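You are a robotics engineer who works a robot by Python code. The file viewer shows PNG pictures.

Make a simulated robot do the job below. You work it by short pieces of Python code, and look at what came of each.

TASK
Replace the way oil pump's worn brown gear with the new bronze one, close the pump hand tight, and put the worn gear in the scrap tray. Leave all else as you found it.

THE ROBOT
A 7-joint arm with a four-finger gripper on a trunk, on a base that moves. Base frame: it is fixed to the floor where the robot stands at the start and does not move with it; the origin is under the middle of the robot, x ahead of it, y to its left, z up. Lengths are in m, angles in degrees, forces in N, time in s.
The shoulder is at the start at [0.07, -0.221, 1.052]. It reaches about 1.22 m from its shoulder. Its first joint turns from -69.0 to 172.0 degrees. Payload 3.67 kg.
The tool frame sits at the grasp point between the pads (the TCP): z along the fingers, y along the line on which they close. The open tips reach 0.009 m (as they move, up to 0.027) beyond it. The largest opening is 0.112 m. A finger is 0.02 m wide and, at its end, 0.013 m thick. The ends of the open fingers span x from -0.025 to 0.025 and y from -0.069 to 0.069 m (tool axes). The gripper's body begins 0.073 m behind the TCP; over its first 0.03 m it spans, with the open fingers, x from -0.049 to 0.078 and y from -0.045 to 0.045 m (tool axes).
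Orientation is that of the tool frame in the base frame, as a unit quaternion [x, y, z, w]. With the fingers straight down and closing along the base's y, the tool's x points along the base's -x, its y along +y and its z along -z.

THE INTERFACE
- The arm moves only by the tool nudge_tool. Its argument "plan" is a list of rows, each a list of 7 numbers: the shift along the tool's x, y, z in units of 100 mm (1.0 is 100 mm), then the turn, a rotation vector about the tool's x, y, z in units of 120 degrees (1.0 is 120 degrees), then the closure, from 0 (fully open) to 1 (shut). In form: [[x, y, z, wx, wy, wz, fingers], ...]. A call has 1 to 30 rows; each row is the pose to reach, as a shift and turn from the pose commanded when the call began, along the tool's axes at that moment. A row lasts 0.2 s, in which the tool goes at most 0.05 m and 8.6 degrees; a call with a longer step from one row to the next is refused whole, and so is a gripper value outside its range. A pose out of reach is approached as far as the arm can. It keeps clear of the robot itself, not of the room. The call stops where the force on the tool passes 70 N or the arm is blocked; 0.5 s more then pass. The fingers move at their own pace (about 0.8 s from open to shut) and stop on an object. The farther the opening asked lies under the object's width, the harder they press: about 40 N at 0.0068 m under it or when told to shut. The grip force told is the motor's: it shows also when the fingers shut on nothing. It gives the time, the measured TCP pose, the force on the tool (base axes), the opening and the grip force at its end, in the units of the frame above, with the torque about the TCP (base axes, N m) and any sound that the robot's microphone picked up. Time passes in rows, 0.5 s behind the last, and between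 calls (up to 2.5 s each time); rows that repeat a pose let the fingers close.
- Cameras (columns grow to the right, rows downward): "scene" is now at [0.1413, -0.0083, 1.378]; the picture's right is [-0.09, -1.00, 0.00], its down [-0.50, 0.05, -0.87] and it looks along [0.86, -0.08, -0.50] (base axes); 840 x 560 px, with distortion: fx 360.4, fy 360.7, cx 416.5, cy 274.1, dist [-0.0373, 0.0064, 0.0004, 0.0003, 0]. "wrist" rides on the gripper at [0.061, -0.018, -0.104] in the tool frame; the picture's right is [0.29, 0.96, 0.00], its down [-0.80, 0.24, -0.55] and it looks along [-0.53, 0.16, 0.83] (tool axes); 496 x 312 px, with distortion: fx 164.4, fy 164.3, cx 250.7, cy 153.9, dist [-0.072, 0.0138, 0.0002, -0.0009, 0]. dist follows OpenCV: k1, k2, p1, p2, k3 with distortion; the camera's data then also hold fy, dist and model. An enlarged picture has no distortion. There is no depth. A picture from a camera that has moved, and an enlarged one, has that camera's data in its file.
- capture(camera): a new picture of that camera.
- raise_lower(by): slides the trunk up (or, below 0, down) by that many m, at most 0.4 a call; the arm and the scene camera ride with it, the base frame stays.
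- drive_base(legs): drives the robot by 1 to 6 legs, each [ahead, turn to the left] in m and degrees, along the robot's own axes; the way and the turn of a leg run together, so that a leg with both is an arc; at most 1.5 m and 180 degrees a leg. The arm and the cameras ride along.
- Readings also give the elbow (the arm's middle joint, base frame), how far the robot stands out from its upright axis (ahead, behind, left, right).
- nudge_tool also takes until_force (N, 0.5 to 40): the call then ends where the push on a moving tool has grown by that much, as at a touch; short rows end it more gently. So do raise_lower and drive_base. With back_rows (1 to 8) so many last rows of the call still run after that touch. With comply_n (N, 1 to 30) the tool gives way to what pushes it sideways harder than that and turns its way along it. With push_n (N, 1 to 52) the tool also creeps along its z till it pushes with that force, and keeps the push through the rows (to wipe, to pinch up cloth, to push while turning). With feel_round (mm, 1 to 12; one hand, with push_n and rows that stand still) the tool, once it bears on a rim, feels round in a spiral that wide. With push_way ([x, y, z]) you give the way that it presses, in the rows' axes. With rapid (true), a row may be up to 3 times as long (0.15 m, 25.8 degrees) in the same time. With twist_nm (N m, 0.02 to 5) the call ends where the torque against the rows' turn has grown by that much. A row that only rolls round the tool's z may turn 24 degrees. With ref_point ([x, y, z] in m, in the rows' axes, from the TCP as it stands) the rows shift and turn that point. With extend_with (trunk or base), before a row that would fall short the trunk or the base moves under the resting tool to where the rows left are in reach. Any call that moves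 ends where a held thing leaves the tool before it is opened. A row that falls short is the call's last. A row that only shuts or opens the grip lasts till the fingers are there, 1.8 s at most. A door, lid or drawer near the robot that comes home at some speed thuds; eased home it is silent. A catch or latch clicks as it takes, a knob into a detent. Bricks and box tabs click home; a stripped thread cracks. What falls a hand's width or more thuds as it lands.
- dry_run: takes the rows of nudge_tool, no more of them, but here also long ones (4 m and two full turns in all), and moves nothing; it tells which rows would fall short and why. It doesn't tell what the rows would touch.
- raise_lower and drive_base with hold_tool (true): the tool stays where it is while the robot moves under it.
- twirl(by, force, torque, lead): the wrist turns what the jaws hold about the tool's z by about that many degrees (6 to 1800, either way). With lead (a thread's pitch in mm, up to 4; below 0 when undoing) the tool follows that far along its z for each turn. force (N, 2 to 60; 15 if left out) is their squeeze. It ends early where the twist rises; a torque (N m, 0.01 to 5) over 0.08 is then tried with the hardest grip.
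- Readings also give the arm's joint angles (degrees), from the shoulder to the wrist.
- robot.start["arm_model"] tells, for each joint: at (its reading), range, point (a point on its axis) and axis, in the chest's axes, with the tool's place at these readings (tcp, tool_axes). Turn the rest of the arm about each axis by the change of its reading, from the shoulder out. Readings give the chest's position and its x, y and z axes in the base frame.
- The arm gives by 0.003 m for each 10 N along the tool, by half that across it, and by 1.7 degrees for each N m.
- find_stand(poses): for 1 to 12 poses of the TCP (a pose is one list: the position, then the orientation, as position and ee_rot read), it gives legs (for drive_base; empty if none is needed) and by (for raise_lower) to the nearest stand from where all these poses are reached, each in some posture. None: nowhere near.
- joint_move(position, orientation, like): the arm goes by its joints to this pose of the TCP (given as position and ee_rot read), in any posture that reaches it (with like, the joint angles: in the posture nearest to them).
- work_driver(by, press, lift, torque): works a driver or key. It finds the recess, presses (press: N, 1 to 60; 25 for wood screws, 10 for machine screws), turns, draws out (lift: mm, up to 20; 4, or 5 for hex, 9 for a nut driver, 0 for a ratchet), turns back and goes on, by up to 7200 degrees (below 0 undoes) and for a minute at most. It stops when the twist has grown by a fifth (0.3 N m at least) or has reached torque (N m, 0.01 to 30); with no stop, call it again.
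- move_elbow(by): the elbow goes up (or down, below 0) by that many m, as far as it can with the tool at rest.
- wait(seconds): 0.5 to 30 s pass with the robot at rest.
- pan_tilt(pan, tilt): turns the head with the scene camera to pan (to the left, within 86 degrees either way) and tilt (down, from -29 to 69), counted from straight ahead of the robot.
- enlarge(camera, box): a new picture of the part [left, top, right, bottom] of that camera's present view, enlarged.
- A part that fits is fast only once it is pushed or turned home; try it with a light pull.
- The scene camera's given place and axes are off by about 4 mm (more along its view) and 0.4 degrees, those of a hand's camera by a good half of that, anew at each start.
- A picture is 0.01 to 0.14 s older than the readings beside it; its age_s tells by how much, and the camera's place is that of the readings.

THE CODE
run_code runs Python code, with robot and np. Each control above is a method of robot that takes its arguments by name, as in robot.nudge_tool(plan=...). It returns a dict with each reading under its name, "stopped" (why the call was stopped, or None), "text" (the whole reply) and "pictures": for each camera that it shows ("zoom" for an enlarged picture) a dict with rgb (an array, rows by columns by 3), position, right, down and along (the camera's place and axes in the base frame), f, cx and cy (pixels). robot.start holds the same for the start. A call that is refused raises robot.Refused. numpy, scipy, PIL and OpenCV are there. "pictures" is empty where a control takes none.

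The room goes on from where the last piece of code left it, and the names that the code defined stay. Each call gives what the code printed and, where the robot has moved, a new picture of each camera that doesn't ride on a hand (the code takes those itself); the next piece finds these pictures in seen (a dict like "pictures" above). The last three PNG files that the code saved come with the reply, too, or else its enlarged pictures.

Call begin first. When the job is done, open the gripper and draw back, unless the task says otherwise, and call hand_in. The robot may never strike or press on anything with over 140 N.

Request:
begin()

```text
The code runs in /workdir/runs/start0.
clock: 0.0
position: [0.423, 0.333, 1.0857]
ee_rot: [0.002, 1.0, 0.0, 0.0]
force: [-0.3, 0.6, 0.2]
wrist_torque: [0.03, -0.03, 0.0]
grip_width: 0.1118
grip_force: 0.1
joint angles: [118.9, -5.1, 95.9, 99.1, 118.8, 88.3, -74.7]
elbow: [0.5189, -0.141, 1.3041]
trunk travel left (down, up): [-0.5, 0.34]
robot x, y, heading: [-0.0036, 0.0003, -0.3]
stands out: [0.61, 0.28, 0.411, 0.3]
chest position: [0.0003, 0.0011, 1.0519]
chest axes: [[1.0, 0.0, -0.0002], [0.0, 1.0, 0.0], [0.0002, 0.0, 1.0]]
head pan, tilt: [-5.2, 30.0]
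at 0 s; pictures: scene
```

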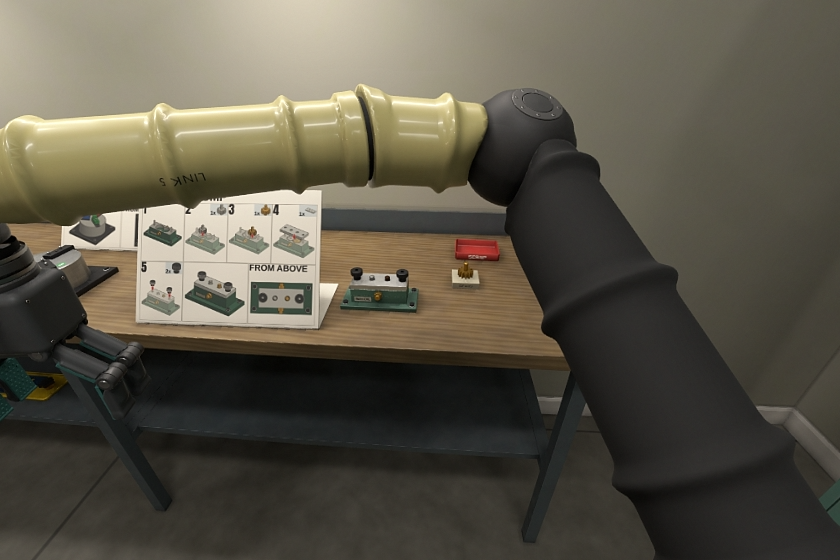

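```python
print(robot.start.keys())
print(robot.start['arm_model'])
from PIL import Image
def save(p,name):
    Image.fromarray(p['rgb']).save(name)
r=robot.enlarge(camera='scene',box=[130,185,335,335]); save(r['pictures']['zoom'],'a.png'); print(r['text'])
r=robot.enlarge(camera='scene',box=[330,225,510,325]); save(r['pictures']['zoom'],'b.png')
r=robot.capture(camera='wrist'); save(r['pictures']['wrist'],'c.png'); print({k:v for k,v in r['pictures']['wrist'].items() if k!='rgb'})
```

```text
dict_keys(['stopped', 'text', 'clock', 'position', 'ee_rot', 'force', 'wrist_torque', 'grip_width', 'grip_force', 'joint angles', 'elbow', 'trunk travel left (down, up)', 'robot x, y, heading', 'stands out', 'chest position', 'chest axes', 'head pan, tilt', 'pictures', 'arm_model'])
{'at': [118.88, -5.07, 95.9, 99.13, 118.83, 88.32, -74.67], 'range': [[-66.0, 170.0], [-23.0, 147.0], [-147.0, 147.0], [2.0, 144.0], [-164.0, 164.0], [-115.0, 115.0], [-172.0, 172.0]], 'point': [[0.0698, -0.1361, 0.0001], [0.0698, -0.2214, 0.0001], [0.2059, -0.2077, 0.0752], [0.5187, -0.1393, 0.2521], [0.509, 0.0178, 0.2652], [0.423, 0.3325, 0.2556], [0.4231, 0.3325, 0.2006]], 'axis': [[0.0, -1.0, 0.0], [0.4831, 0.0, -0.8756], [0.8721, 0.0883, 0.4812], [-0.4726, -0.1024, 0.8753], [-0.2634, 0.9643, -0.0294], [-0.9647, -0.2635, -0.0008], [0.0008, 0.0001, -1.0]], 'slides': [False, False, False, False, False, False, False], 'tcp': [0.4232, 0.3325, 0.0341], 'tool_axes': [[-1.0, 0.0009, -0.0008], [0.0009, 1.0, 0.0001], [0.0008, 0.0001, -1.0]]}
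3.68 times; it has an f, cx and cy of its own
{'position': array([0.3621, 0.3131, 1.1881]), 'right': array([-2.871e-01,  9.580e-01,  9.000e-04]), 'down': array([0.7977, 0.2386, 0.5538]), 'along': array([ 0.5303,  0.1596, -0.8326]), 'f': 164.4, 'cx': 250.7, 'cy': 153.9, 'fy': 164.3, 'dist': array([-0.072 ,  0.0138,  0.0002, -0.0009,  0.    ]), 'model': 'radial', 'age_s': 0.048}
at 0 s; pictures: a.png, b.png, c.png
```

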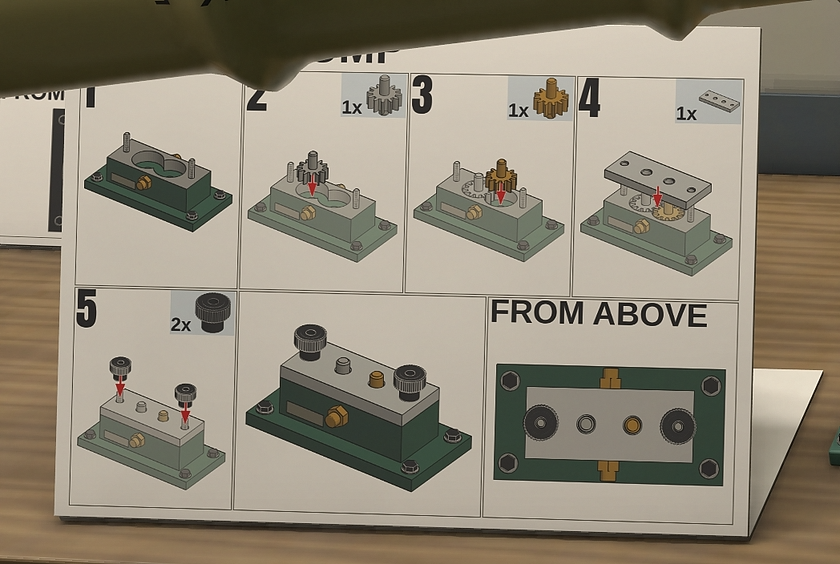

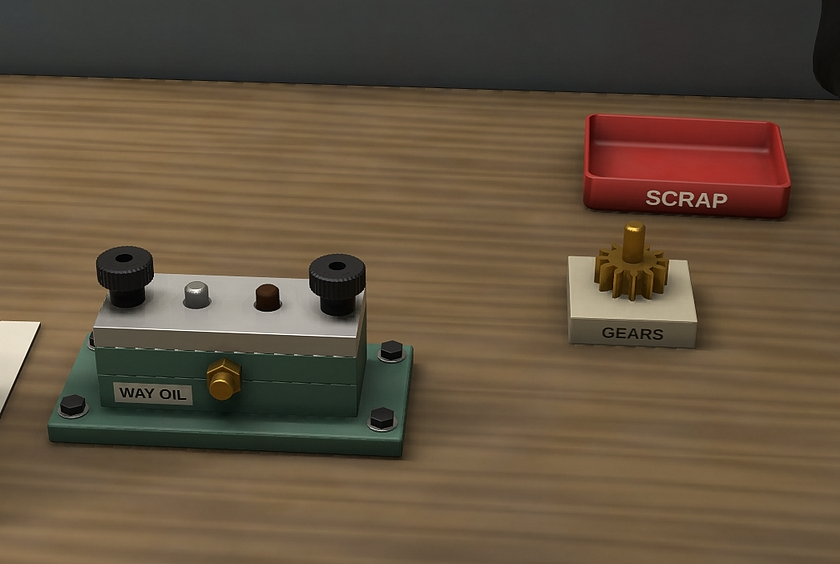

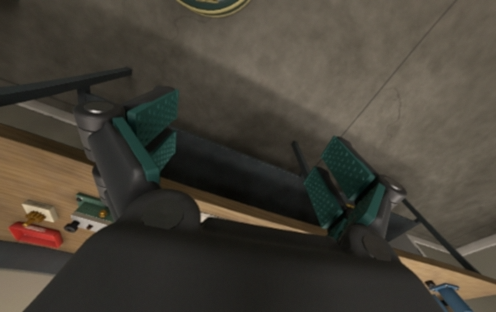

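```python
import cv2, numpy as np
from scipy.spatial.transform import Rotation as Rot
S0=robot.capture(camera='scene')['pictures']['scene']
print({k:v for k,v in S0.items() if k!='rgb'})
r=robot.enlarge(camera='scene',box=[310,240,450,333]); Z0=r['pictures']['zoom']; save(Z0,'a.png'); print({k:v for k,v in Z0.items() if k!='rgb'})
r=robot.enlarge(camera='scene',box=[400,220,540,313]); Z1=r['pictures']['zoom']; save(Z1,'b.png')
r=robot.enlarge(camera='scene',box=[0,190,180,310]); save(r['pictures']['zoom'],'c.png')
```

```text
{'position': array([ 0.1413, -0.0083,  1.378 ]), 'right': array([-0.0901, -0.9959,  0.    ]), 'down': array([-0.4978,  0.0451, -0.8661]), 'along': array([ 0.8626, -0.078 , -0.4999]), 'f': 360.4, 'cx': 416.5, 'cy': 274.1, 'fy': 360.7, 'dist': array([-0.0373,  0.0064,  0.0004,  0.0003,  0.    ]), 'model': 'radial', 'age_s': 0.027}
{'position': array([ 0.1413, -0.0083,  1.378 ]), 'right': array([-0.0901, -0.9959,  0.    ]), 'down': array([-0.4978,  0.0451, -0.8661]), 'along': array([ 0.8626, -0.078 , -0.4999]), 'f': 2153.7, 'cx': 639.3, 'cy': 208.0, 'age_s': 0.027}
at 0 s; pictures: a.png, b.png, c.png
```

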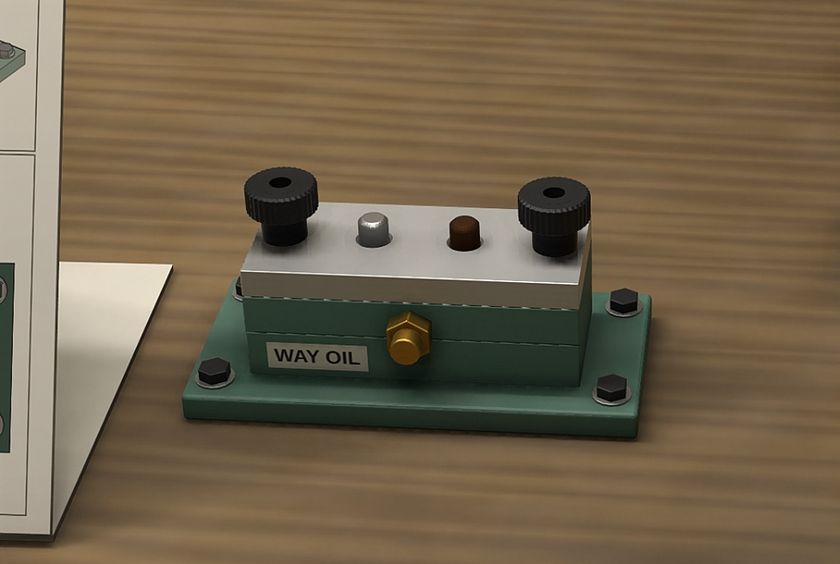

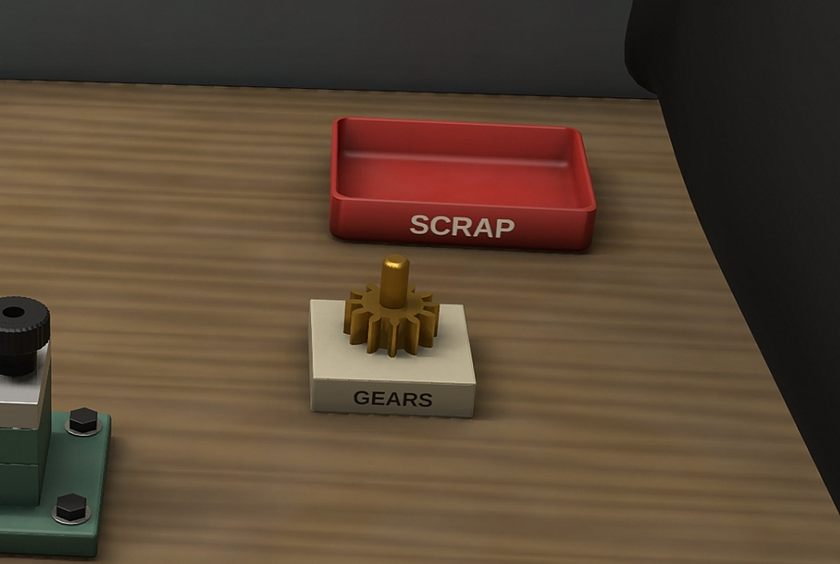

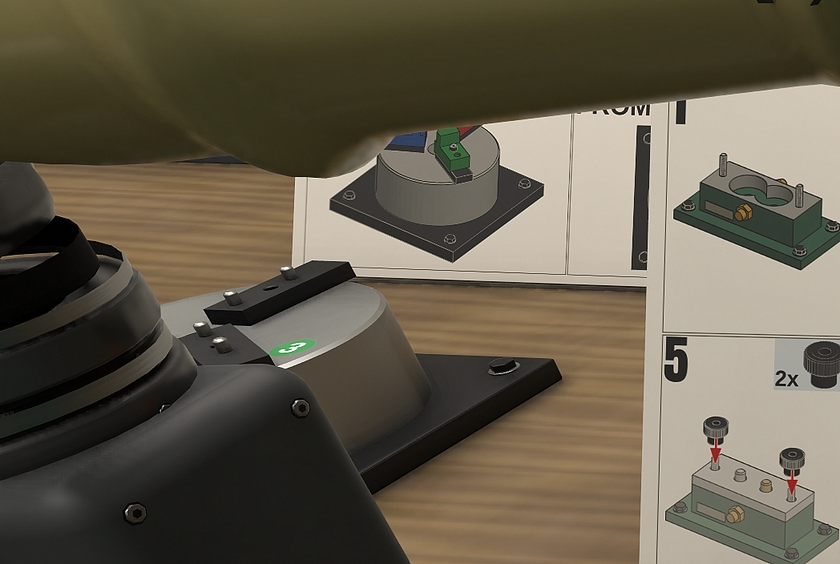

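```python
def ray(p,u,v):
    x=(u-p['cx'])/p['f']; y=(v-p['cy'])/p.get('fy',p['f'])
    if 'dist' in p and p['dist'] is not None:
        K=np.array([[p['f'],0,p['cx']],[0,p.get('fy',p['f']),p['cy']],[0,0,1]])
        x,y=cv2.undistortPoints(np.array([[[u,v]]],float),K,np.array(p['dist'],float))[0,0]
    d=np.array(p['along'])+x*np.array(p['right'])+y*np.array(p['down'])
    return np.array(p['position'],float),d/np.linalg.norm(d)
def onz(p,u,v,z):
    o,d=ray(p,u,v); return o+d*(z-o[2])/d[2]
def tri(*obs):
    A=np.zeros((3,3));b=np.zeros(3);rs=[]
    for p,u,v in obs:
        o,d=ray(p,u,v);M=np.eye(3)-np.outer(d,d);A+=M;b+=M@o;rs.append((o,M))
    X=np.linalg.solve(A,b)
    return X,[round(float(np.linalg.norm(M@(X-o))),4) for o,M in rs]
def proj(p,X):
    d=np.array(X,float)-np.array(p['position']); 
    c=np.array([d@p['right'],d@p['down'],d@p['along']])
    K=np.array([[p['f'],0,p['cx']],[0,p.get('fy',p['f']),p['cy']],[0,0,1]])
    dist=np.array(p['dist'],float) if 'dist' in p else np.zeros(5)
    return cv2.projectPoints(c[None],np.zeros(3),np.zeros(3),K,dist)[0][0,0]
def zoom_at(cam,X,w,name=None):
    p=robot.capture(camera=cam)['pictures'][cam]
    H,W=p['rgb'].shape[:2]
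    u,v=proj(p,X); h=w*H/W
    l=min(max(u-w/2,0),W-w); t=min(max(v-h/2,0),H-h)
    z=robot.enlarge(camera=cam,box=[int(l),int(t),int(l+w),int(t+h)])['pictures']['zoom']
    if name: save(z,name)
    return z
np.set_printoptions(precision=4,suppress=True)
r=robot.raise_lower(by=0.3); print(r['text'])
r=robot.pan_tilt(pan=-3,tilt=42)
Z2=zoom_at('scene',[0.9,0.05,0.9],140,'a.png')
Z3=zoom_at('scene',[1.05,-0.22,0.88],140,'b.png')
```

```text
clock: 4.3
position: [0.423, 0.3326, 1.3851]
ee_rot: [0.001, 1.0, 0.0, 0.0]
force: [-0.2, -1.2, 0.6]
wrist_torque: [-0.01, -0.02, -0.03]
grip_width: 0.1118
grip_force: 0.1
joint angles: [118.8, -5.1, 95.9, 99.2, 118.8, 88.3, -74.6]
elbow: [0.5186, -0.1385, 1.6037]
trunk travel left (down, up): [-0.8, 0.04]
robot x, y, heading: [-0.0036, 0.0003, -0.3]
stands out: [0.61, 0.28, 0.41, 0.3]
chest position: [0.0003, -0.0, 1.3524]
chest axes: [[1.0, 0.0, -0.0001], [0.0, 1.0, 0.0001], [0.0001, -0.0001, 1.0]]
head pan, tilt: [-5.2, 30.0]
at 5 s; pictures: scene, a.png, b.png
```

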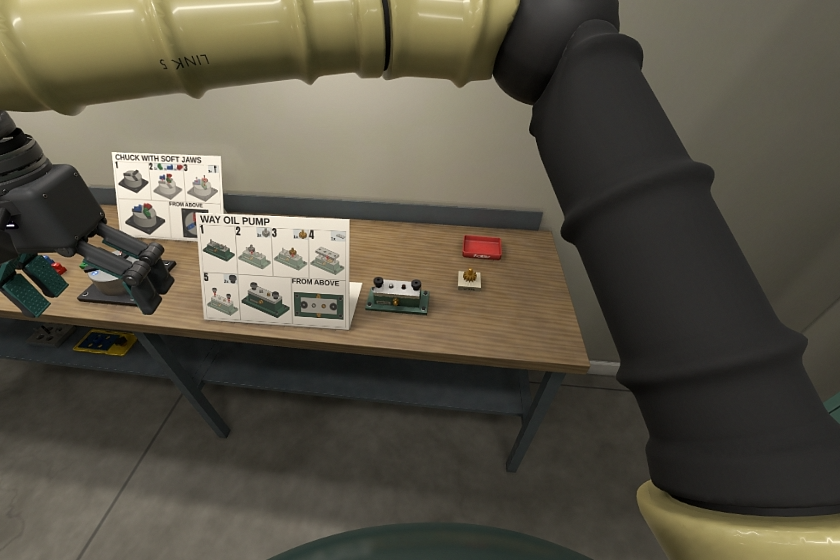

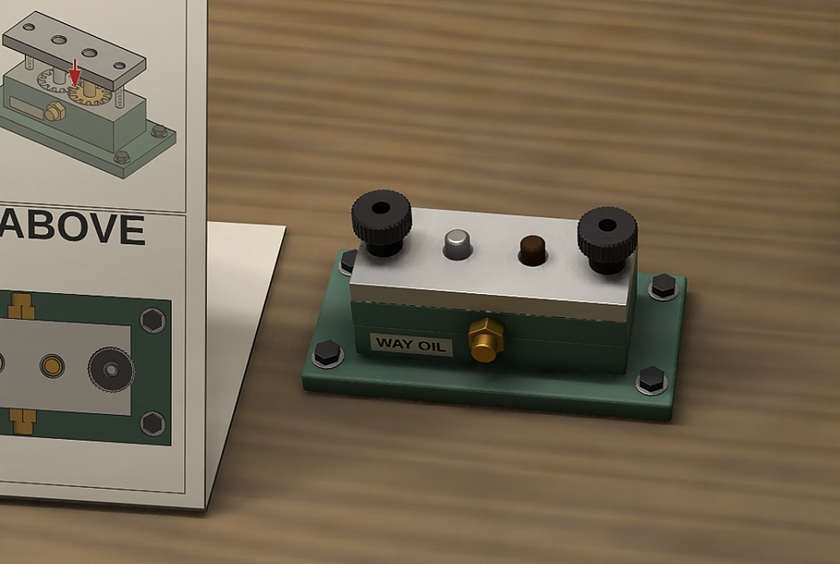

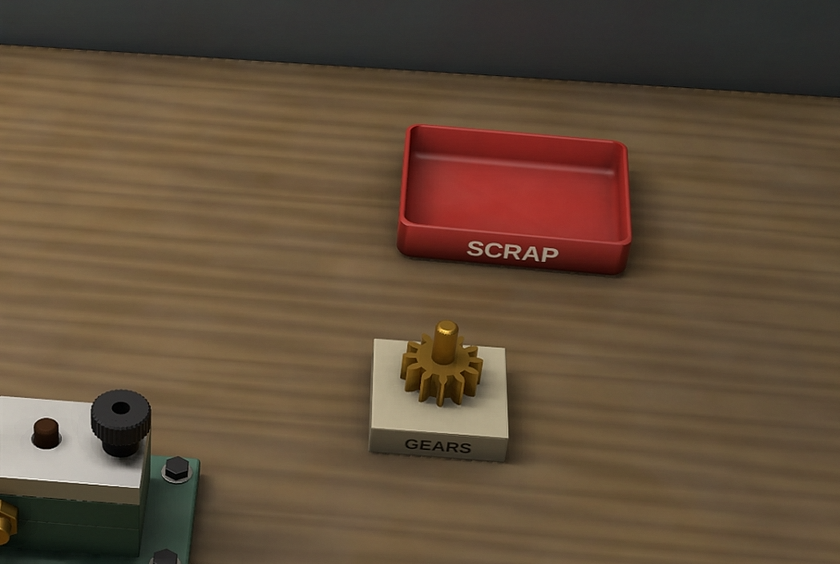

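```python
S1=seen['scene']
pts={'nutL':((Z0,280,182),(Z2,381,207)),'nutR':((Z0,554,192),(Z2,607,225)),
'steel':((Z0,373,218),(Z2,457,237)),'brown':((Z0,465,222),(Z2,533,242)),
'covFL':((Z0,241,271),(Z2,349,285)),'covFR':((Z0,579,283),(Z2,627,306)),
'baseFLbot':((Z0,184,418),(Z2,303,389)),'baseFRbot':((Z0,637,437),(Z2,671,420)),
'boltFL':((Z0,214,366),(Z2,327,348)),'boltFR':((Z0,611,383),(Z2,652,375)),'boltBR':((Z0,624,296),(Z2,663,282)),
'cardFRbot':((Z0,52,540),(Z2,206,512)),'cardfoot':((Z0,173,265),(Z2,286,226)),
'gear':((Z1,396,261),(Z3,447,326)),'blkFL':((Z1,313,379),(Z3,370,428)),'blkFR':((Z1,476,385),(Z3,508,438)),'blkFRb':((Z1,473,416),(Z3,506,461)),
'trayBL':((Z1,338,119),(Z3,411,126)),'trayFR':((Z1,594,208),(Z3,630,243)),
'cardTR':((S0,321,190),(S1,349,219))}
for k,v in pts.items(): print(k,*tri(*v))
for uv in [(588,366),(553,231),(140,325),(400,348)]: print(onz(S1,*uv,0.85))
```

```text
nutL [0.8876 0.0656 0.9646] [0.0001, 0.0001]
nutR [ 0.8694 -0.0408  0.9649] [0.0, 0.0]
steel [0.8792 0.0301 0.9513] [0.0, 0.0]
brown [ 0.8756 -0.0059  0.9496] [0.0, 0.0]
covFL [0.8586 0.0811 0.9423] [0.0002, 0.0002]
covFR [ 0.8379 -0.0484  0.9425] [0.0002, 0.0002]
baseFLbot [0.8499 0.1081 0.881 ] [0.0, 0.0]
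baseFRbot [ 0.8202 -0.0689  0.8817] [0.0001, 0.0001]
boltFL [0.861  0.0957 0.8975] [0.0001, 0.0001]
boltFR [ 0.8356 -0.0603  0.8971] [0.0004, 0.0004]
boltBR [ 0.8977 -0.0703  0.8976] [0.0, 0.0]
cardFRbot [0.7731 0.148  0.8842] [0.0001, 0.0001]
cardfoot [0.9639 0.123  0.8831] [0.0001, 0.0001]
gear [ 0.9565 -0.2128  0.9325] [0.0001, 0.0001]
blkFL [ 0.9214 -0.1714  0.8957] [0.0001, 0.0001]
blkFR [ 0.9111 -0.2405  0.8951] [0.0, 0.0]
blkFRb [ 0.9094 -0.2405  0.8804] [0.0005, 0.0005]
trayBL [ 1.172  -0.2295  0.9022] [0.0002, 0.0002]
trayFR [ 1.0531 -0.3337  0.9043] [0.0006, 0.0006]
cardTR [0.9227 0.1291 1.1468] [0.0002, 0.0002]
[ 0.6478 -0.4832  0.85  ]
[ 1.2552 -0.5939  0.85  ]
[0.8499 0.7779 0.85  ]
[0.7328 0.0103 0.85  ]
at 5 s; pictures: none, as the robot has not moved
```

```python
last=robot.wait(seconds=0.5); G=[0.0]
def P(): return np.array(last['position'],float)
def RR(): return Rot.from_quat(last['ee_rot'])
def Rdown(yaw):  # yaw 0: tool x to -x base; +90: tool x to -y base
    return Rot.from_euler('z',yaw,degrees=True)*Rot.from_quat([0,1,0,0])
def yaw_now():
    x=RR().apply([1,0,0]); return np.degrees(np.arctan2(-x[1],-x[0]))
def brief(r=None):
    r=r or last
    z=Rot.from_quat(r['ee_rot']).apply([0,0,1]); x=Rot.from_quat(r['ee_rot']).apply([1,0,0])
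    print('p',np.array(r['position']),'yaw %.1f'%np.degrees(np.arctan2(-x[1],-x[0])),'tilt',np.round(np.degrees(z[:2]),2),'F',r['force'],'T',r['wrist_torque'],'w',r['grip_width'],'gf',r['grip_force'],'stop',r['stopped'], {k:r[k] for k in r if 'sound' in k or 'mean' in k})
def do(name,**kw):
    global last
    r=getattr(robot,name)(**kw)
    if 'position' in r: last=r
    return r
def rows_to(p,R,g,step=0.03,astep=7,n=None):
    R0=RR(); d=R0.inv().apply(np.array(p,float)-P()); w=(R0.inv()*R).as_rotvec(degrees=True)
    n=n or max(1,int(np.ceil(max(np.linalg.norm(d)/step,np.linalg.norm(w)/astep))))
    return [list(d*k/n*10)+list(w*k/n/120)+[g] for k in range(1,n+1)]
def goto(p=None,yaw=None,g=None,R=None,step=0.03,astep=7,q=False,**kw):
    if g is not None: G[0]=g
    p=P() if p is None else np.array(p,float)
    if R is None: R=Rdown(yaw_now() if yaw is None else yaw)
    while True:
        rows=rows_to(p,R,G[0],step,astep)
        r=do('nudge_tool',plan=[[float(a) for a in x] for x in rows[:30]],**kw)
        if len(rows)<=30 or r['stopped']: break
    if not q: brief()
    return r
def grip(g,n=3,q=False):
    G[0]=g
    r=do('nudge_tool',plan=[[0,0,0,0,0,0,g]]*n)
    if not q: brief()
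    return r
print(last['text'])
print(robot.dry_run(plan=[[float(a) for a in x] for x in rows_to([0.55,-0.05,1.40],Rdown(0),0,n=10)])['text'])
do('pan_tilt',pan=48,tilt=35)
z=zoom_at('scene',P()+[0,0,0.1],400,'a.png')
```

```text
clock: 5.9
position: [0.4241, 0.3331, 1.3859]
ee_rot: [0.002, 1.0, 0.0, 0.0]
force: [0.6, 0.5, 0.9]
mean force: [0.12, -0.21, -0.05]
wrist_torque: [-0.02, 0.03, -0.04]
grip_width: 0.1118
grip_force: 0.0
joint angles: [118.8, -5.0, 96.0, 99.2, 118.8, 88.4, -74.6]
elbow: [0.5174, -0.1394, 1.6051]
trunk travel left (down, up): [-0.8, 0.04]
robot x, y, heading: [-0.0036, 0.0003, -0.3]
stands out: [0.61, 0.28, 0.411, 0.3]
chest position: [0.0003, 0.0001, 1.3524]
chest axes: [[1.0, 0.0, -0.0002], [0.0, 1.0, 0.0], [0.0002, 0.0, 1.0]]
head pan, tilt: [-2.9, 42.0]
every row is in reach
at 8 s; pictures: scene, a.png
```

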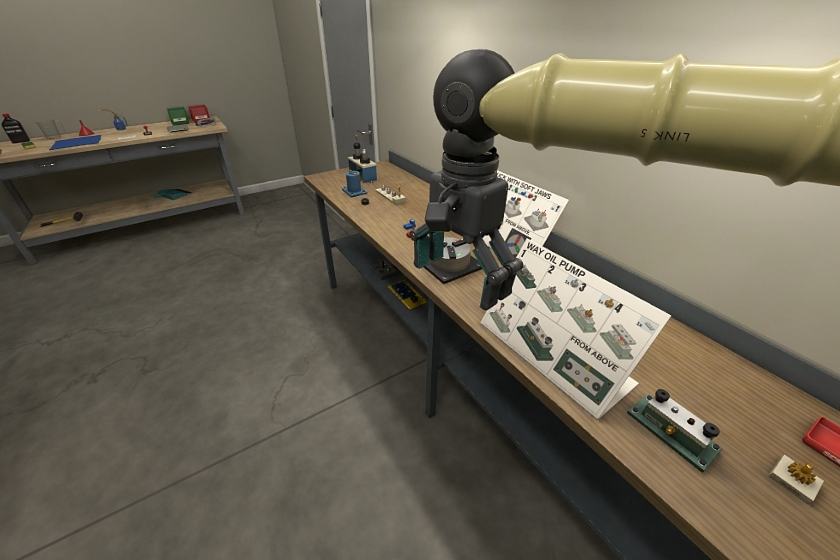

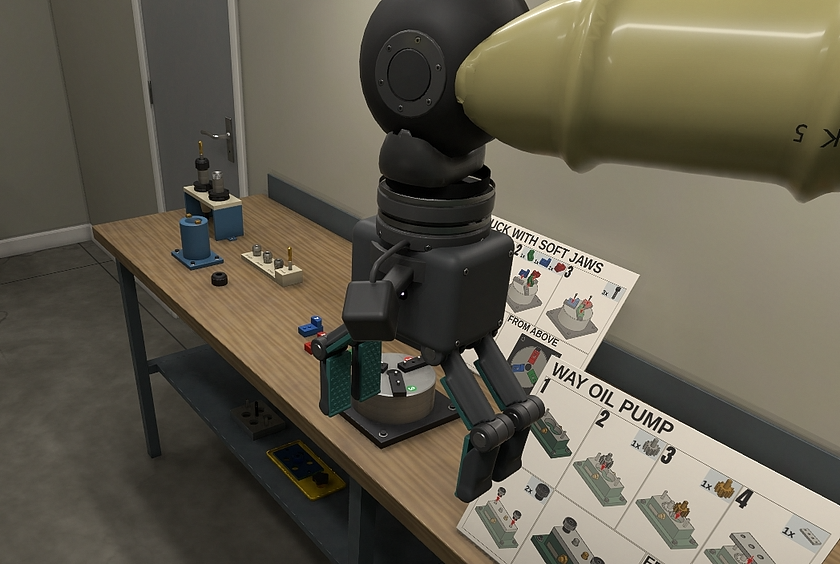

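```python
goto([0.52,0.0,1.58],yaw=0)
do('pan_tilt',pan=0,tilt=14)
print(last['text'])
ims=[];CAL={}
for g in [0,0.55,0.73,0.9,1.0]:
    grip(g,n=5)
    z=zoom_at('scene',P()+[0,0,0.02],220); CAL[g]=(z,P(),last['grip_width']); 
    im=z['rgb'].copy()
    for dz in np.arange(-0.03,0.031,0.01):
        u,v=proj(z,P()+[-0.025,0,dz]); cv2.line(im,(int(u-60),int(v)),(int(u+60),int(v)),(255,0,0) if abs(dz)<1e-6 else (255,255,0),1)
    ims.append(im)
Image.fromarray(ims[0]).save('a.png')
Image.fromarray(np.vstack([np.hstack([i[:,170:670] for i in ims[1:3]]),np.hstack([i[:,170:670] for i in ims[3:5]])])).save('b.png')
```

```text
p [ 0.5209 -0.0026  1.5816] yaw -0.2 tilt [0. 0.] F [0.3, 0.2, 0.8] T [-0.04, -0.01, 0.02] w 0.1118 gf 0.1 stop None {}
clock: 13.0
position: [0.5205, -0.0028, 1.5818]
ee_rot: [0.001, 1.0, 0.0, 0.0]
force: [-0.3, -0.2, 0.2]
wrist_torque: [-0.01, 0.01, 0.03]
grip_width: 0.1118
grip_force: 0.1
joint angles: [131.9, 30.3, 94.0, 104.0, 132.2, 103.7, -99.6]
elbow: [0.4153, -0.4508, 1.6674]
trunk travel left (down, up): [-0.8, 0.04]
robot x, y, heading: [-0.0036, 0.0003, -0.3]
stands out: [0.571, 0.28, 0.3, 0.529]
chest position: [0.0003, -0.0003, 1.3521]
chest axes: [[1.0, 0.0, -0.0002], [0.0, 1.0, 0.0003], [0.0002, -0.0003, 1.0]]
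head pan, tilt: [0.0, 14.0]
p [ 0.5215 -0.0016  1.5808] yaw -0.1 tilt [0. 0.] F [-0.7, -0.1, -0.1] T [0.02, -0.01, 0.0] w 0.1118 gf 0.0 stop None {'mean force': [0.02, 0.02, -0.08]}
p [ 0.522  -0.0024  1.5804] yaw -0.1 tilt [0.   0.11] F [-0.1, -0.2, 0.2] T [-0.02, -0.02, 0.02] w 0.0502 gf 0.0 stop None {'mean force': [0.08, -0.02, -0.07]}
p [ 0.5226 -0.0022  1.5805] yaw -0.1 tilt [0.   0.11] F [0.1, 0.7, -0.8] T [-0.02, 0.0, -0.02] w 0.0303 gf 0.0 stop None {'mean force': [-0.15, -0.18, 0.25]}
p [ 0.522  -0.0012  1.5812] yaw -0.1 tilt [0.   0.11] F [0.2, 0.5, 0.4] T [-0.02, 0.03, 0.01] w 0.0117 gf 0.1 stop None {'mean force': [0.1, 0.0, 0.06]}
p [ 0.5222 -0.0035  1.5804] yaw -0.1 tilt [0.   0.11] F [-0.1, -0.2, -0.5] T [0.01, 0.01, 0.01] w 0.0 gf 32.6 stop None {'mean force': [-0.07, -0.07, -0.05]}
at 21 s; pictures: scene, a.png, b.png
```

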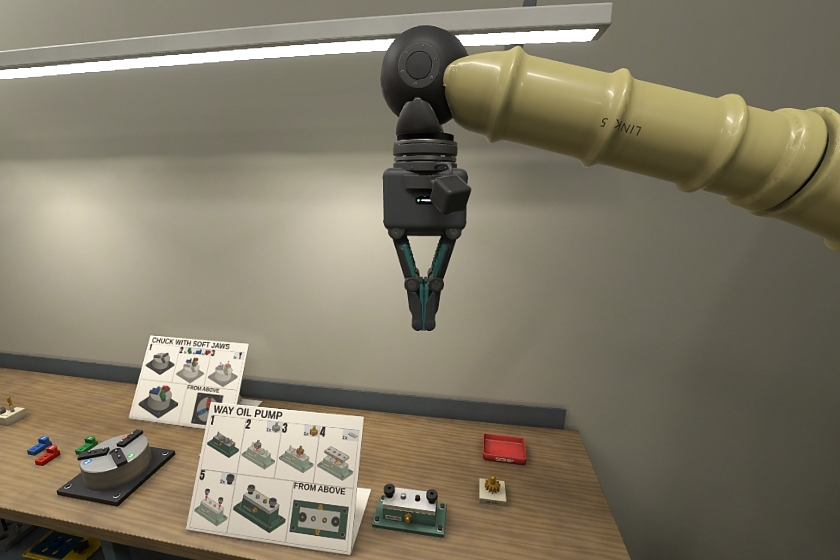

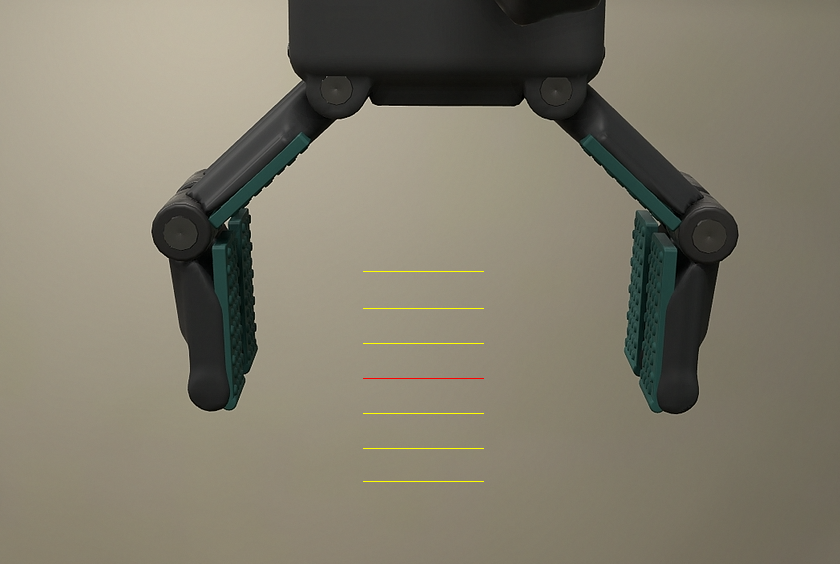

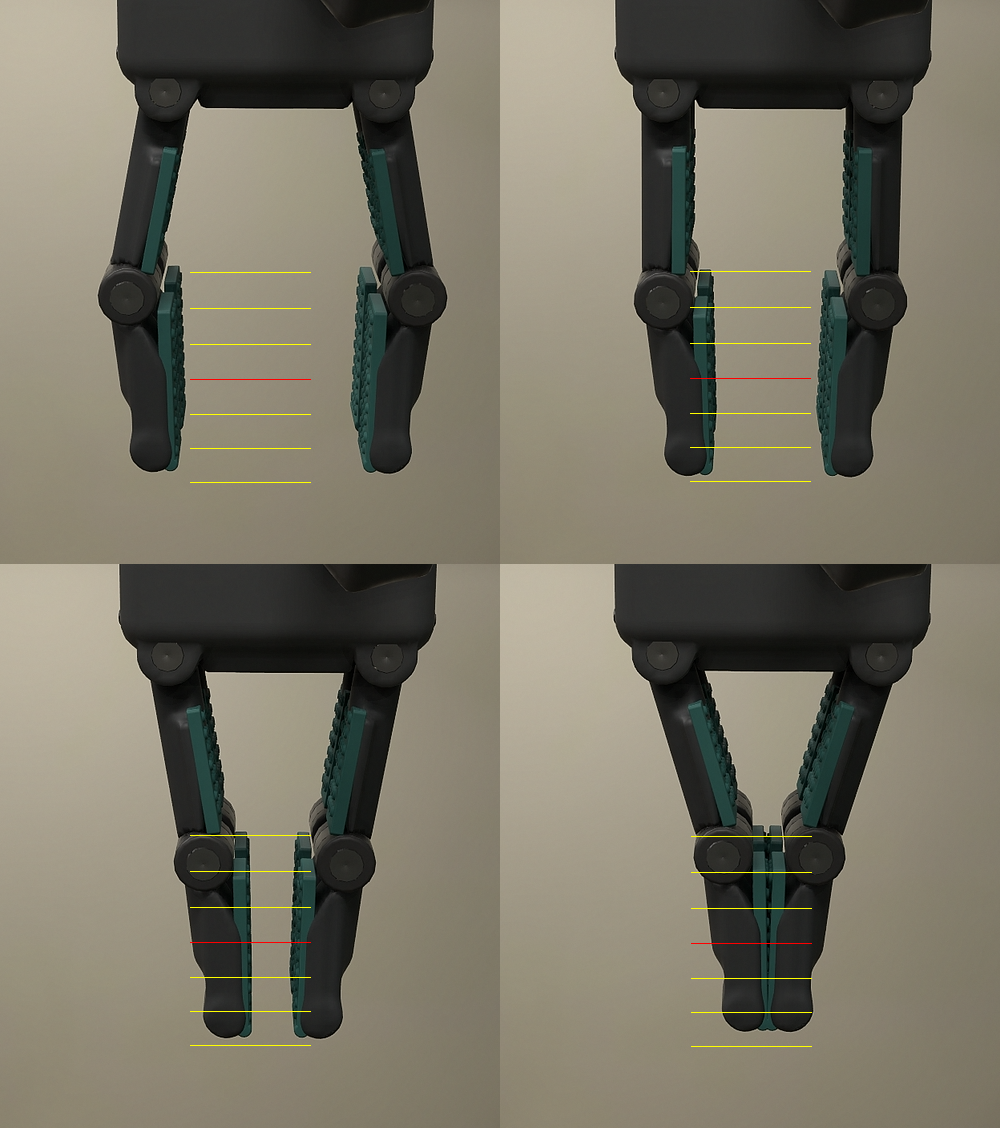

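```python
goto([0.52,0.0,1.58],yaw=90,g=0.9)
print(last['joint angles'])
z=zoom_at('scene',P()+[0,0,0.07],330,'a.png')
z=zoom_at('scene',P()+[0,0,0.0],140,'b.png'); print(z['f'],proj(z,P()),proj(z,P()+[-0.02,0,-0.027]))
w=robot.enlarge(camera='wrist',box=[124,60,372,216])['pictures']['zoom']; save(w,'c.png'); print(w['rgb'].shape,w['f'])
```

```text
p [0.5162 0.0033 1.5807] yaw 83.7 tilt [0.17 0.15] F [0.3, 0.7, 0.2] T [-0.01, 0.03, -0.01] w 0.011 gf 0.0 stop None {}
[116.7, 26.5, 113.3, 104.4, 125.0, 114.8, -172.6]
2156.3 [420.7913 284.136 ] [420.1333 467.096 ]
(312, 496, 3) 309.4
at 24 s; pictures: scene, a.png, b.png, c.png
```

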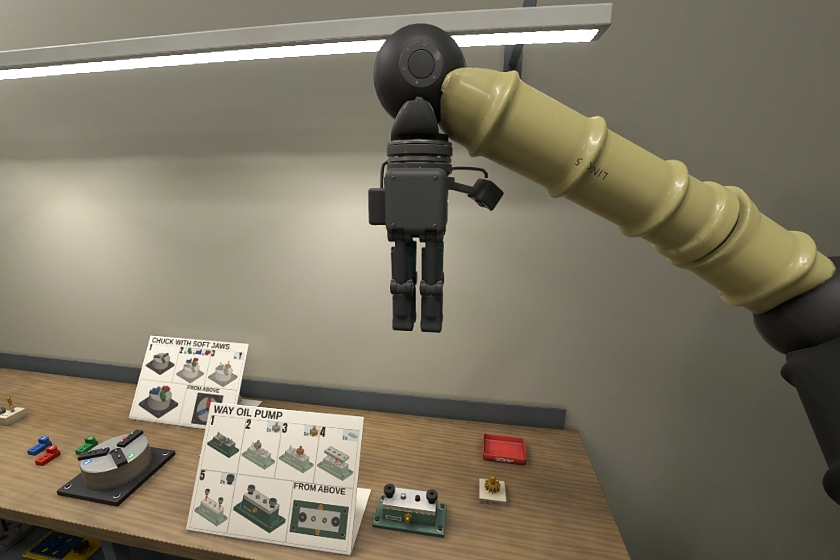

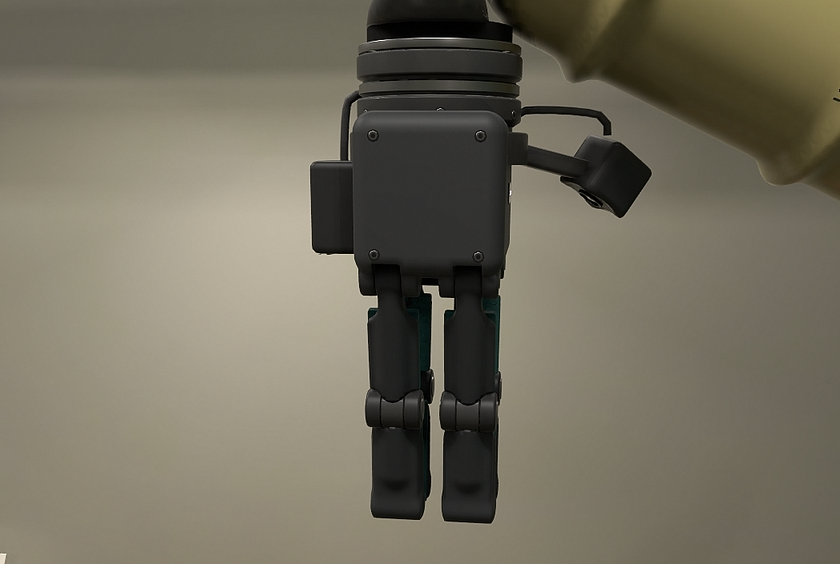

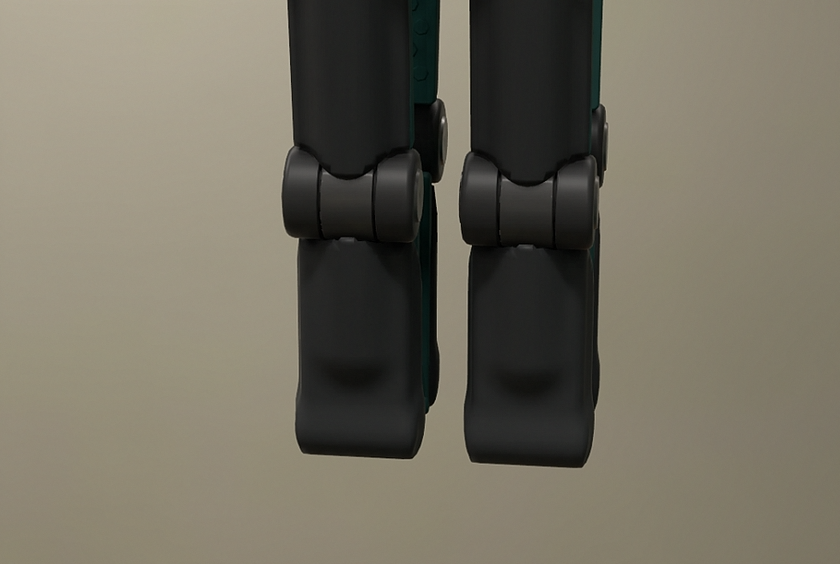

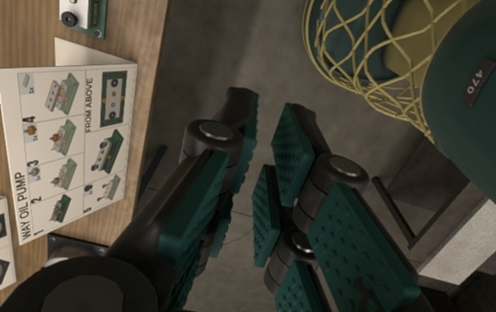

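```python
goto([0.50,-0.1,1.50],yaw=0,g=0.55)
r=do('raise_lower',by=-0.2); brief()
r=do('drive_base',legs=[[0.2,0]]); print(r['text'])
do('pan_tilt',pan=-3,tilt=42)
AM=robot.start['arm_model']
def fk(q,r=None):
    r=r or last
    T=np.eye(4); pts=[]
    for i in range(7):
        a=np.array(AM['axis'][i]);a=a/np.linalg.norm(a);p=np.array(AM['point'][i])
        pts.append((T@np.r_[p,1])[:3])
        Rm=Rot.from_rotvec(a*np.radians(q[i]-AM['at'][i])).as_matrix()
        M=np.eye(4);M[:3,:3]=Rm;M[:3,3]=p-Rm@p;T=T@M
    C=np.array(r['chest axes']).T; c=np.array(r['chest position'])
    tcp=(T@np.r_[AM['tcp'],1])[:3]; Rt=T[:3,:3]@np.array(AM['tool_axes']).T
    return c+C@tcp, C@Rt, [c+C@p for p in pts]
print(fk(last['joint angles'])[0],P())
```

```text
p [ 0.5005 -0.1009  1.4977] yaw -0.3 tilt [-0.11  0.11] F [-0.5, 0.2, 0.7] T [-0.03, 0.02, 0.01] w 0.0501 gf 0.0 stop None {}
p [ 0.5007 -0.0996  1.2988] yaw -0.3 tilt [-0.11  0.11] F [-0.4, 0.2, -0.6] T [-0.01, 0.01, 0.02] w 0.0501 gf 0.1 stop None {}
clock: 32.0
position: [0.6984, -0.1048, 1.297]
ee_rot: [0.007, 1.0, 0.0, -0.003]
force: [0.1, -0.1, -0.5]
wrist_torque: [0.03, 0.07, 0.02]
grip_width: 0.0501
grip_force: 0.1
joint angles: [131.4, 43.4, 88.7, 117.9, 129.8, 99.3, -102.1]
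elbow: [0.5642, -0.5543, 1.4225]
trunk travel left (down, up): [-0.601, 0.239]
robot x, y, heading: [0.1963, -0.0017, -0.2]
stands out: [0.556, 0.28, 0.3, 0.631]
chest position: [0.1969, -0.0013, 1.1528]
chest axes: [[1.0, -0.0074, -0.002], [0.0074, 1.0, 0.0006], [0.0019, -0.0006, 1.0]]
head pan, tilt: [0.0, 14.0]
[ 0.6948 -0.1038  1.2976] [ 0.6957 -0.1025  1.2976]
at 33 s; pictures: scene
```

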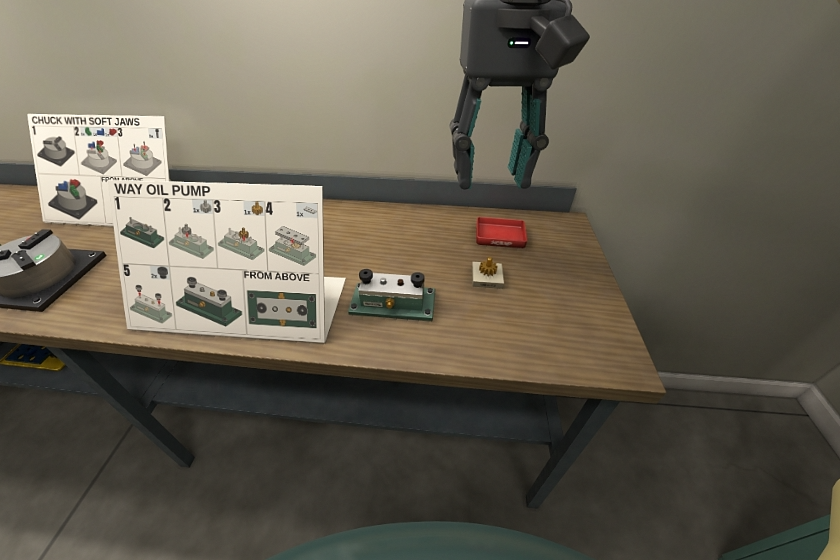

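```python
CMD={}; RES=[]
def sync():
    CMD['p']=P(); CMD['R']=RR(); RES.clear()
def refine():
    dp=np.mean([a for a,b in RES],0); dw=np.mean([b for a,b in RES],0)
    CMD['p']=CMD['p']+dp; CMD['R']=Rot.from_rotvec(dw,degrees=True)*CMD['R']; print('refine',len(RES),dp*1000,dw); RES.clear()
def cyaw():
    x=CMD['R'].apply([1,0,0]); return np.degrees(np.arctan2(-x[1],-x[0]))
def mkrows(p,R,g,step,astep,n=None):
    R0=CMD['R']; d=R0.inv().apply(np.array(p,float)-CMD['p']); w=(R0.inv()*R).as_rotvec(degrees=True)
    n=n or max(1,int(np.ceil(max(np.linalg.norm(d)/step,np.linalg.norm(w)/astep))))
    return [[float(a) for a in list(d*k/n*10)+list(w*k/n/120)+[g]] for k in range(1,n+1)]
def apply_row(row):
    CMD['p']=CMD['p']+CMD['R'].apply(np.array(row[:3])/10); CMD['R']=CMD['R']*Rot.from_rotvec(np.array(row[3:6])*120,degrees=True)
def logres():
    RES.append((P()-CMD['p'],(RR()*CMD['R'].inv()).as_rotvec(degrees=True)))
def mv(p=None,yaw=None,g=None,R=None,d=None,step=0.03,astep=7,q=False,hold=0,**kw):
    if g is not None: G[0]=g
    p=CMD['p'].copy() if p is None else np.array(p,float)
    if d is not None: p=p+np.array(d,float)
    if R is None: R=CMD['R'] if yaw is None else Rdown(yaw)
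    while True:
        rows=mkrows(p,R,G[0],step,astep); rows+= [rows[-1]]*hold
        r=do('nudge_tool',plan=rows[:30],**kw)
        if r['stopped'] or 'short' in r['text']:
            print('!!',r['text']); sync(); break
        apply_row(rows[:30][-1]); logres()
        if len(rows)<=30: break
    if not q: brief(); print('   cmd',CMD['p'],'res mm',np.round((P()-CMD['p'])*1000,1))
    return r
def gw(w): return float(np.clip(1-w/0.1118,0,1))
do('wait',seconds=1); sync()
mv([0.85,-0.06,1.2],yaw=-9.7)
for i in range(3): mv(d=[0,0,-0.02],q=True)
refine()
mv([0.869,-0.041,1.08],yaw=-9.7); print(last['joint angles'],last['elbow'],last['chest position'])
Z4=zoom_at('scene',[0.878,0.012,0.95],140,'a.png')
W0=robot.capture(camera='wrist')['pictures']['wrist']; save(W0,'b.png')
W1=zoom_at('wrist',[0.878,0.012,0.95],200,'c.png')
```

```text
p [ 0.8515 -0.0615  1.1989] yaw -9.5 tilt [-0.11  0.01] F [0.1, 0.4, -0.3] T [0.0, 0.0, -0.01] w 0.0501 gf 0.0 stop None {}
   cmd [ 0.85 -0.06  1.2 ] res mm [ 1.5 -1.5 -1.1]
refine 4 [-0.15  -1.625 -0.75 ] [0.0024 0.0285 0.1822]
p [ 0.8703 -0.0417  1.0783] yaw -9.5 tilt [-0.11  0.01] F [-0.2, -0.4, 0.2] T [0.0, 0.0, -0.03] w 0.0501 gf 0.0 stop None {}
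   cmd [ 0.869 -0.041  1.08 ] res mm [ 1.3 -0.7 -1.7]
[114.8, 33.3, 76.1, 107.8, 109.8, 84.2, -100.0] [0.6782, -0.4818, 1.3374] [0.1936, -0.0011, 1.1539]
at 40 s; pictures: scene, a.png, b.png, c.png
```

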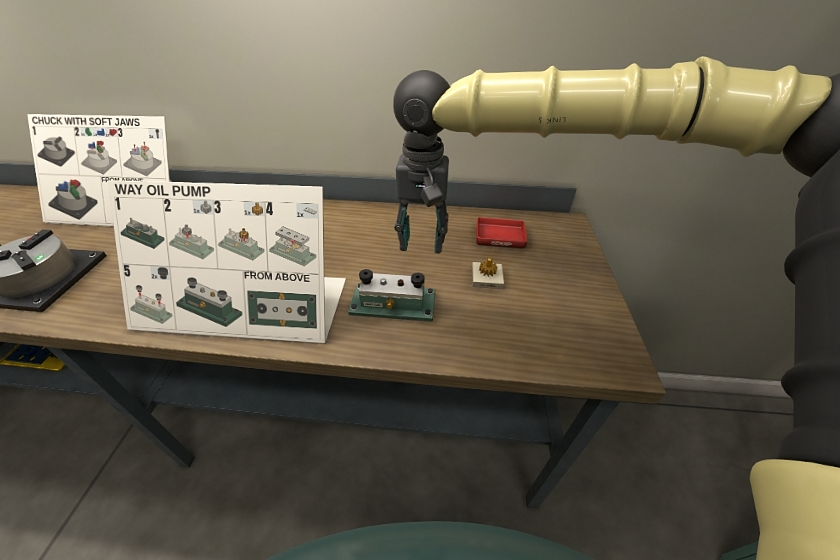

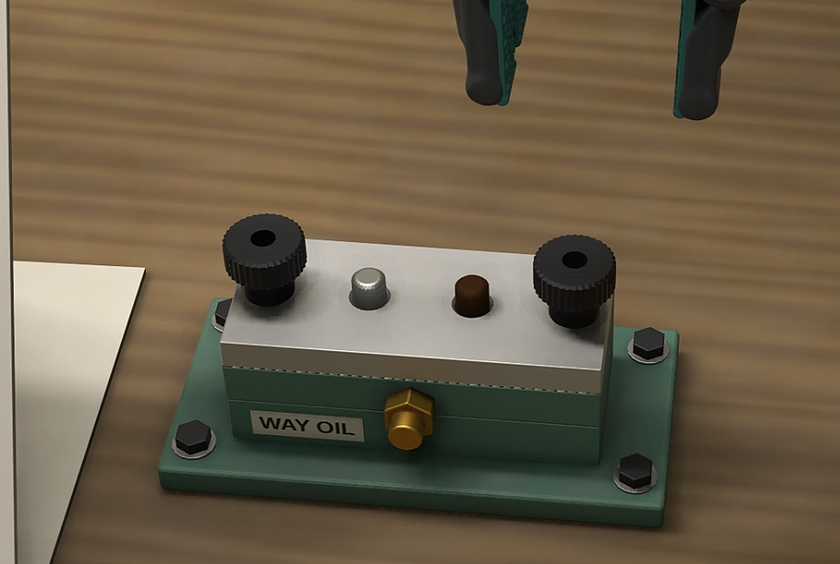

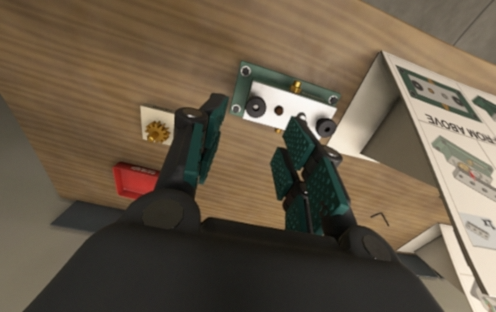

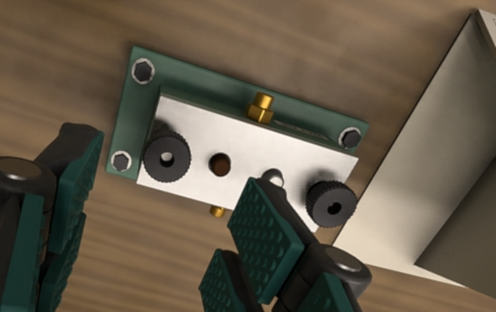

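```python
for k,a,b in [('nutR',(574,259),(167,157)),('nutL',(263,237),(334,208)),('brown',(472,283),(219,165)),('boltFR',(636,466),(142,70)),('boltBR',(649,338),(120,161)),('boltFL',(193,432),(351,138))]:
    print(k,tri((Z4,*a),(W1,*b)), tri((Z4,*a),*pts[k]))
print(onz(Z4,574,259,0.965),onz(W1,167,157,0.965))
print(onz(Z4,221,342,0.9425),onz(Z4,601,369,0.9425),onz(W1,162,95,0.9425),onz(W1,137,183,0.9425),onz(W1,359,158,0.9425))
mv([0.869,-0.041,1.01],g=gw(0.05))
Z5=zoom_at('scene',[0.878,0.0,0.965],140,'a.png')
W2=zoom_at('wrist',[0.869,-0.041,0.965],140,'c.png')
```

```text
nutR (array([ 0.8741, -0.0376,  0.963 ]), [0.0033, 0.0033]) (array([ 0.8712, -0.0409,  0.964 ]), [0.0006, 0.0001, 0.0005])
nutL (array([0.8893, 0.0682, 0.9677]), [0.0037, 0.0037]) (array([0.889 , 0.0657, 0.9639]), [0.0005, 0.0001, 0.0004])
brown (array([ 0.8788, -0.0031,  0.9497]), [0.0028, 0.0028]) (array([ 0.8777, -0.0058,  0.9485]), [0.0007, 0.0001, 0.0006])
boltFR (array([ 0.8391, -0.0577,  0.8942]), [0.003, 0.003]) (array([ 0.8366, -0.0604,  0.8964]), [0.0002, 0.0004, 0.0004])
boltBR (array([ 0.904 , -0.0679,  0.893 ]), [0.0032, 0.0032]) (array([ 0.8995, -0.0705,  0.8965]), [0.0005, 0.0, 0.0005])
boltFL (array([0.862 , 0.0981, 0.8999]), [0.0033, 0.0033]) (array([0.8617, 0.0958, 0.897 ]), [0.0002, 0.0001, 0.0002])
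[ 0.8709 -0.0407  0.965 ] [ 0.8742 -0.0344  0.965 ]
[0.8606 0.0809 0.9425] [ 0.8399 -0.0479  0.9425] [ 0.8454 -0.0409  0.9425] [ 0.9009 -0.05    0.9425] [0.8663 0.0888 0.9425]
p [ 0.87   -0.0433  1.0124] yaw -10.0 tilt [0. 0.] F [-0.1, -0.2, -0.2] T [-0.02, -0.01, -0.02] w 0.0501 gf 0.0 stop None {}
   cmd [ 0.869 -0.041  1.01 ] res mm [ 1.  -2.3  2.4]
at 41 s; pictures: scene, a.png, c.png
```

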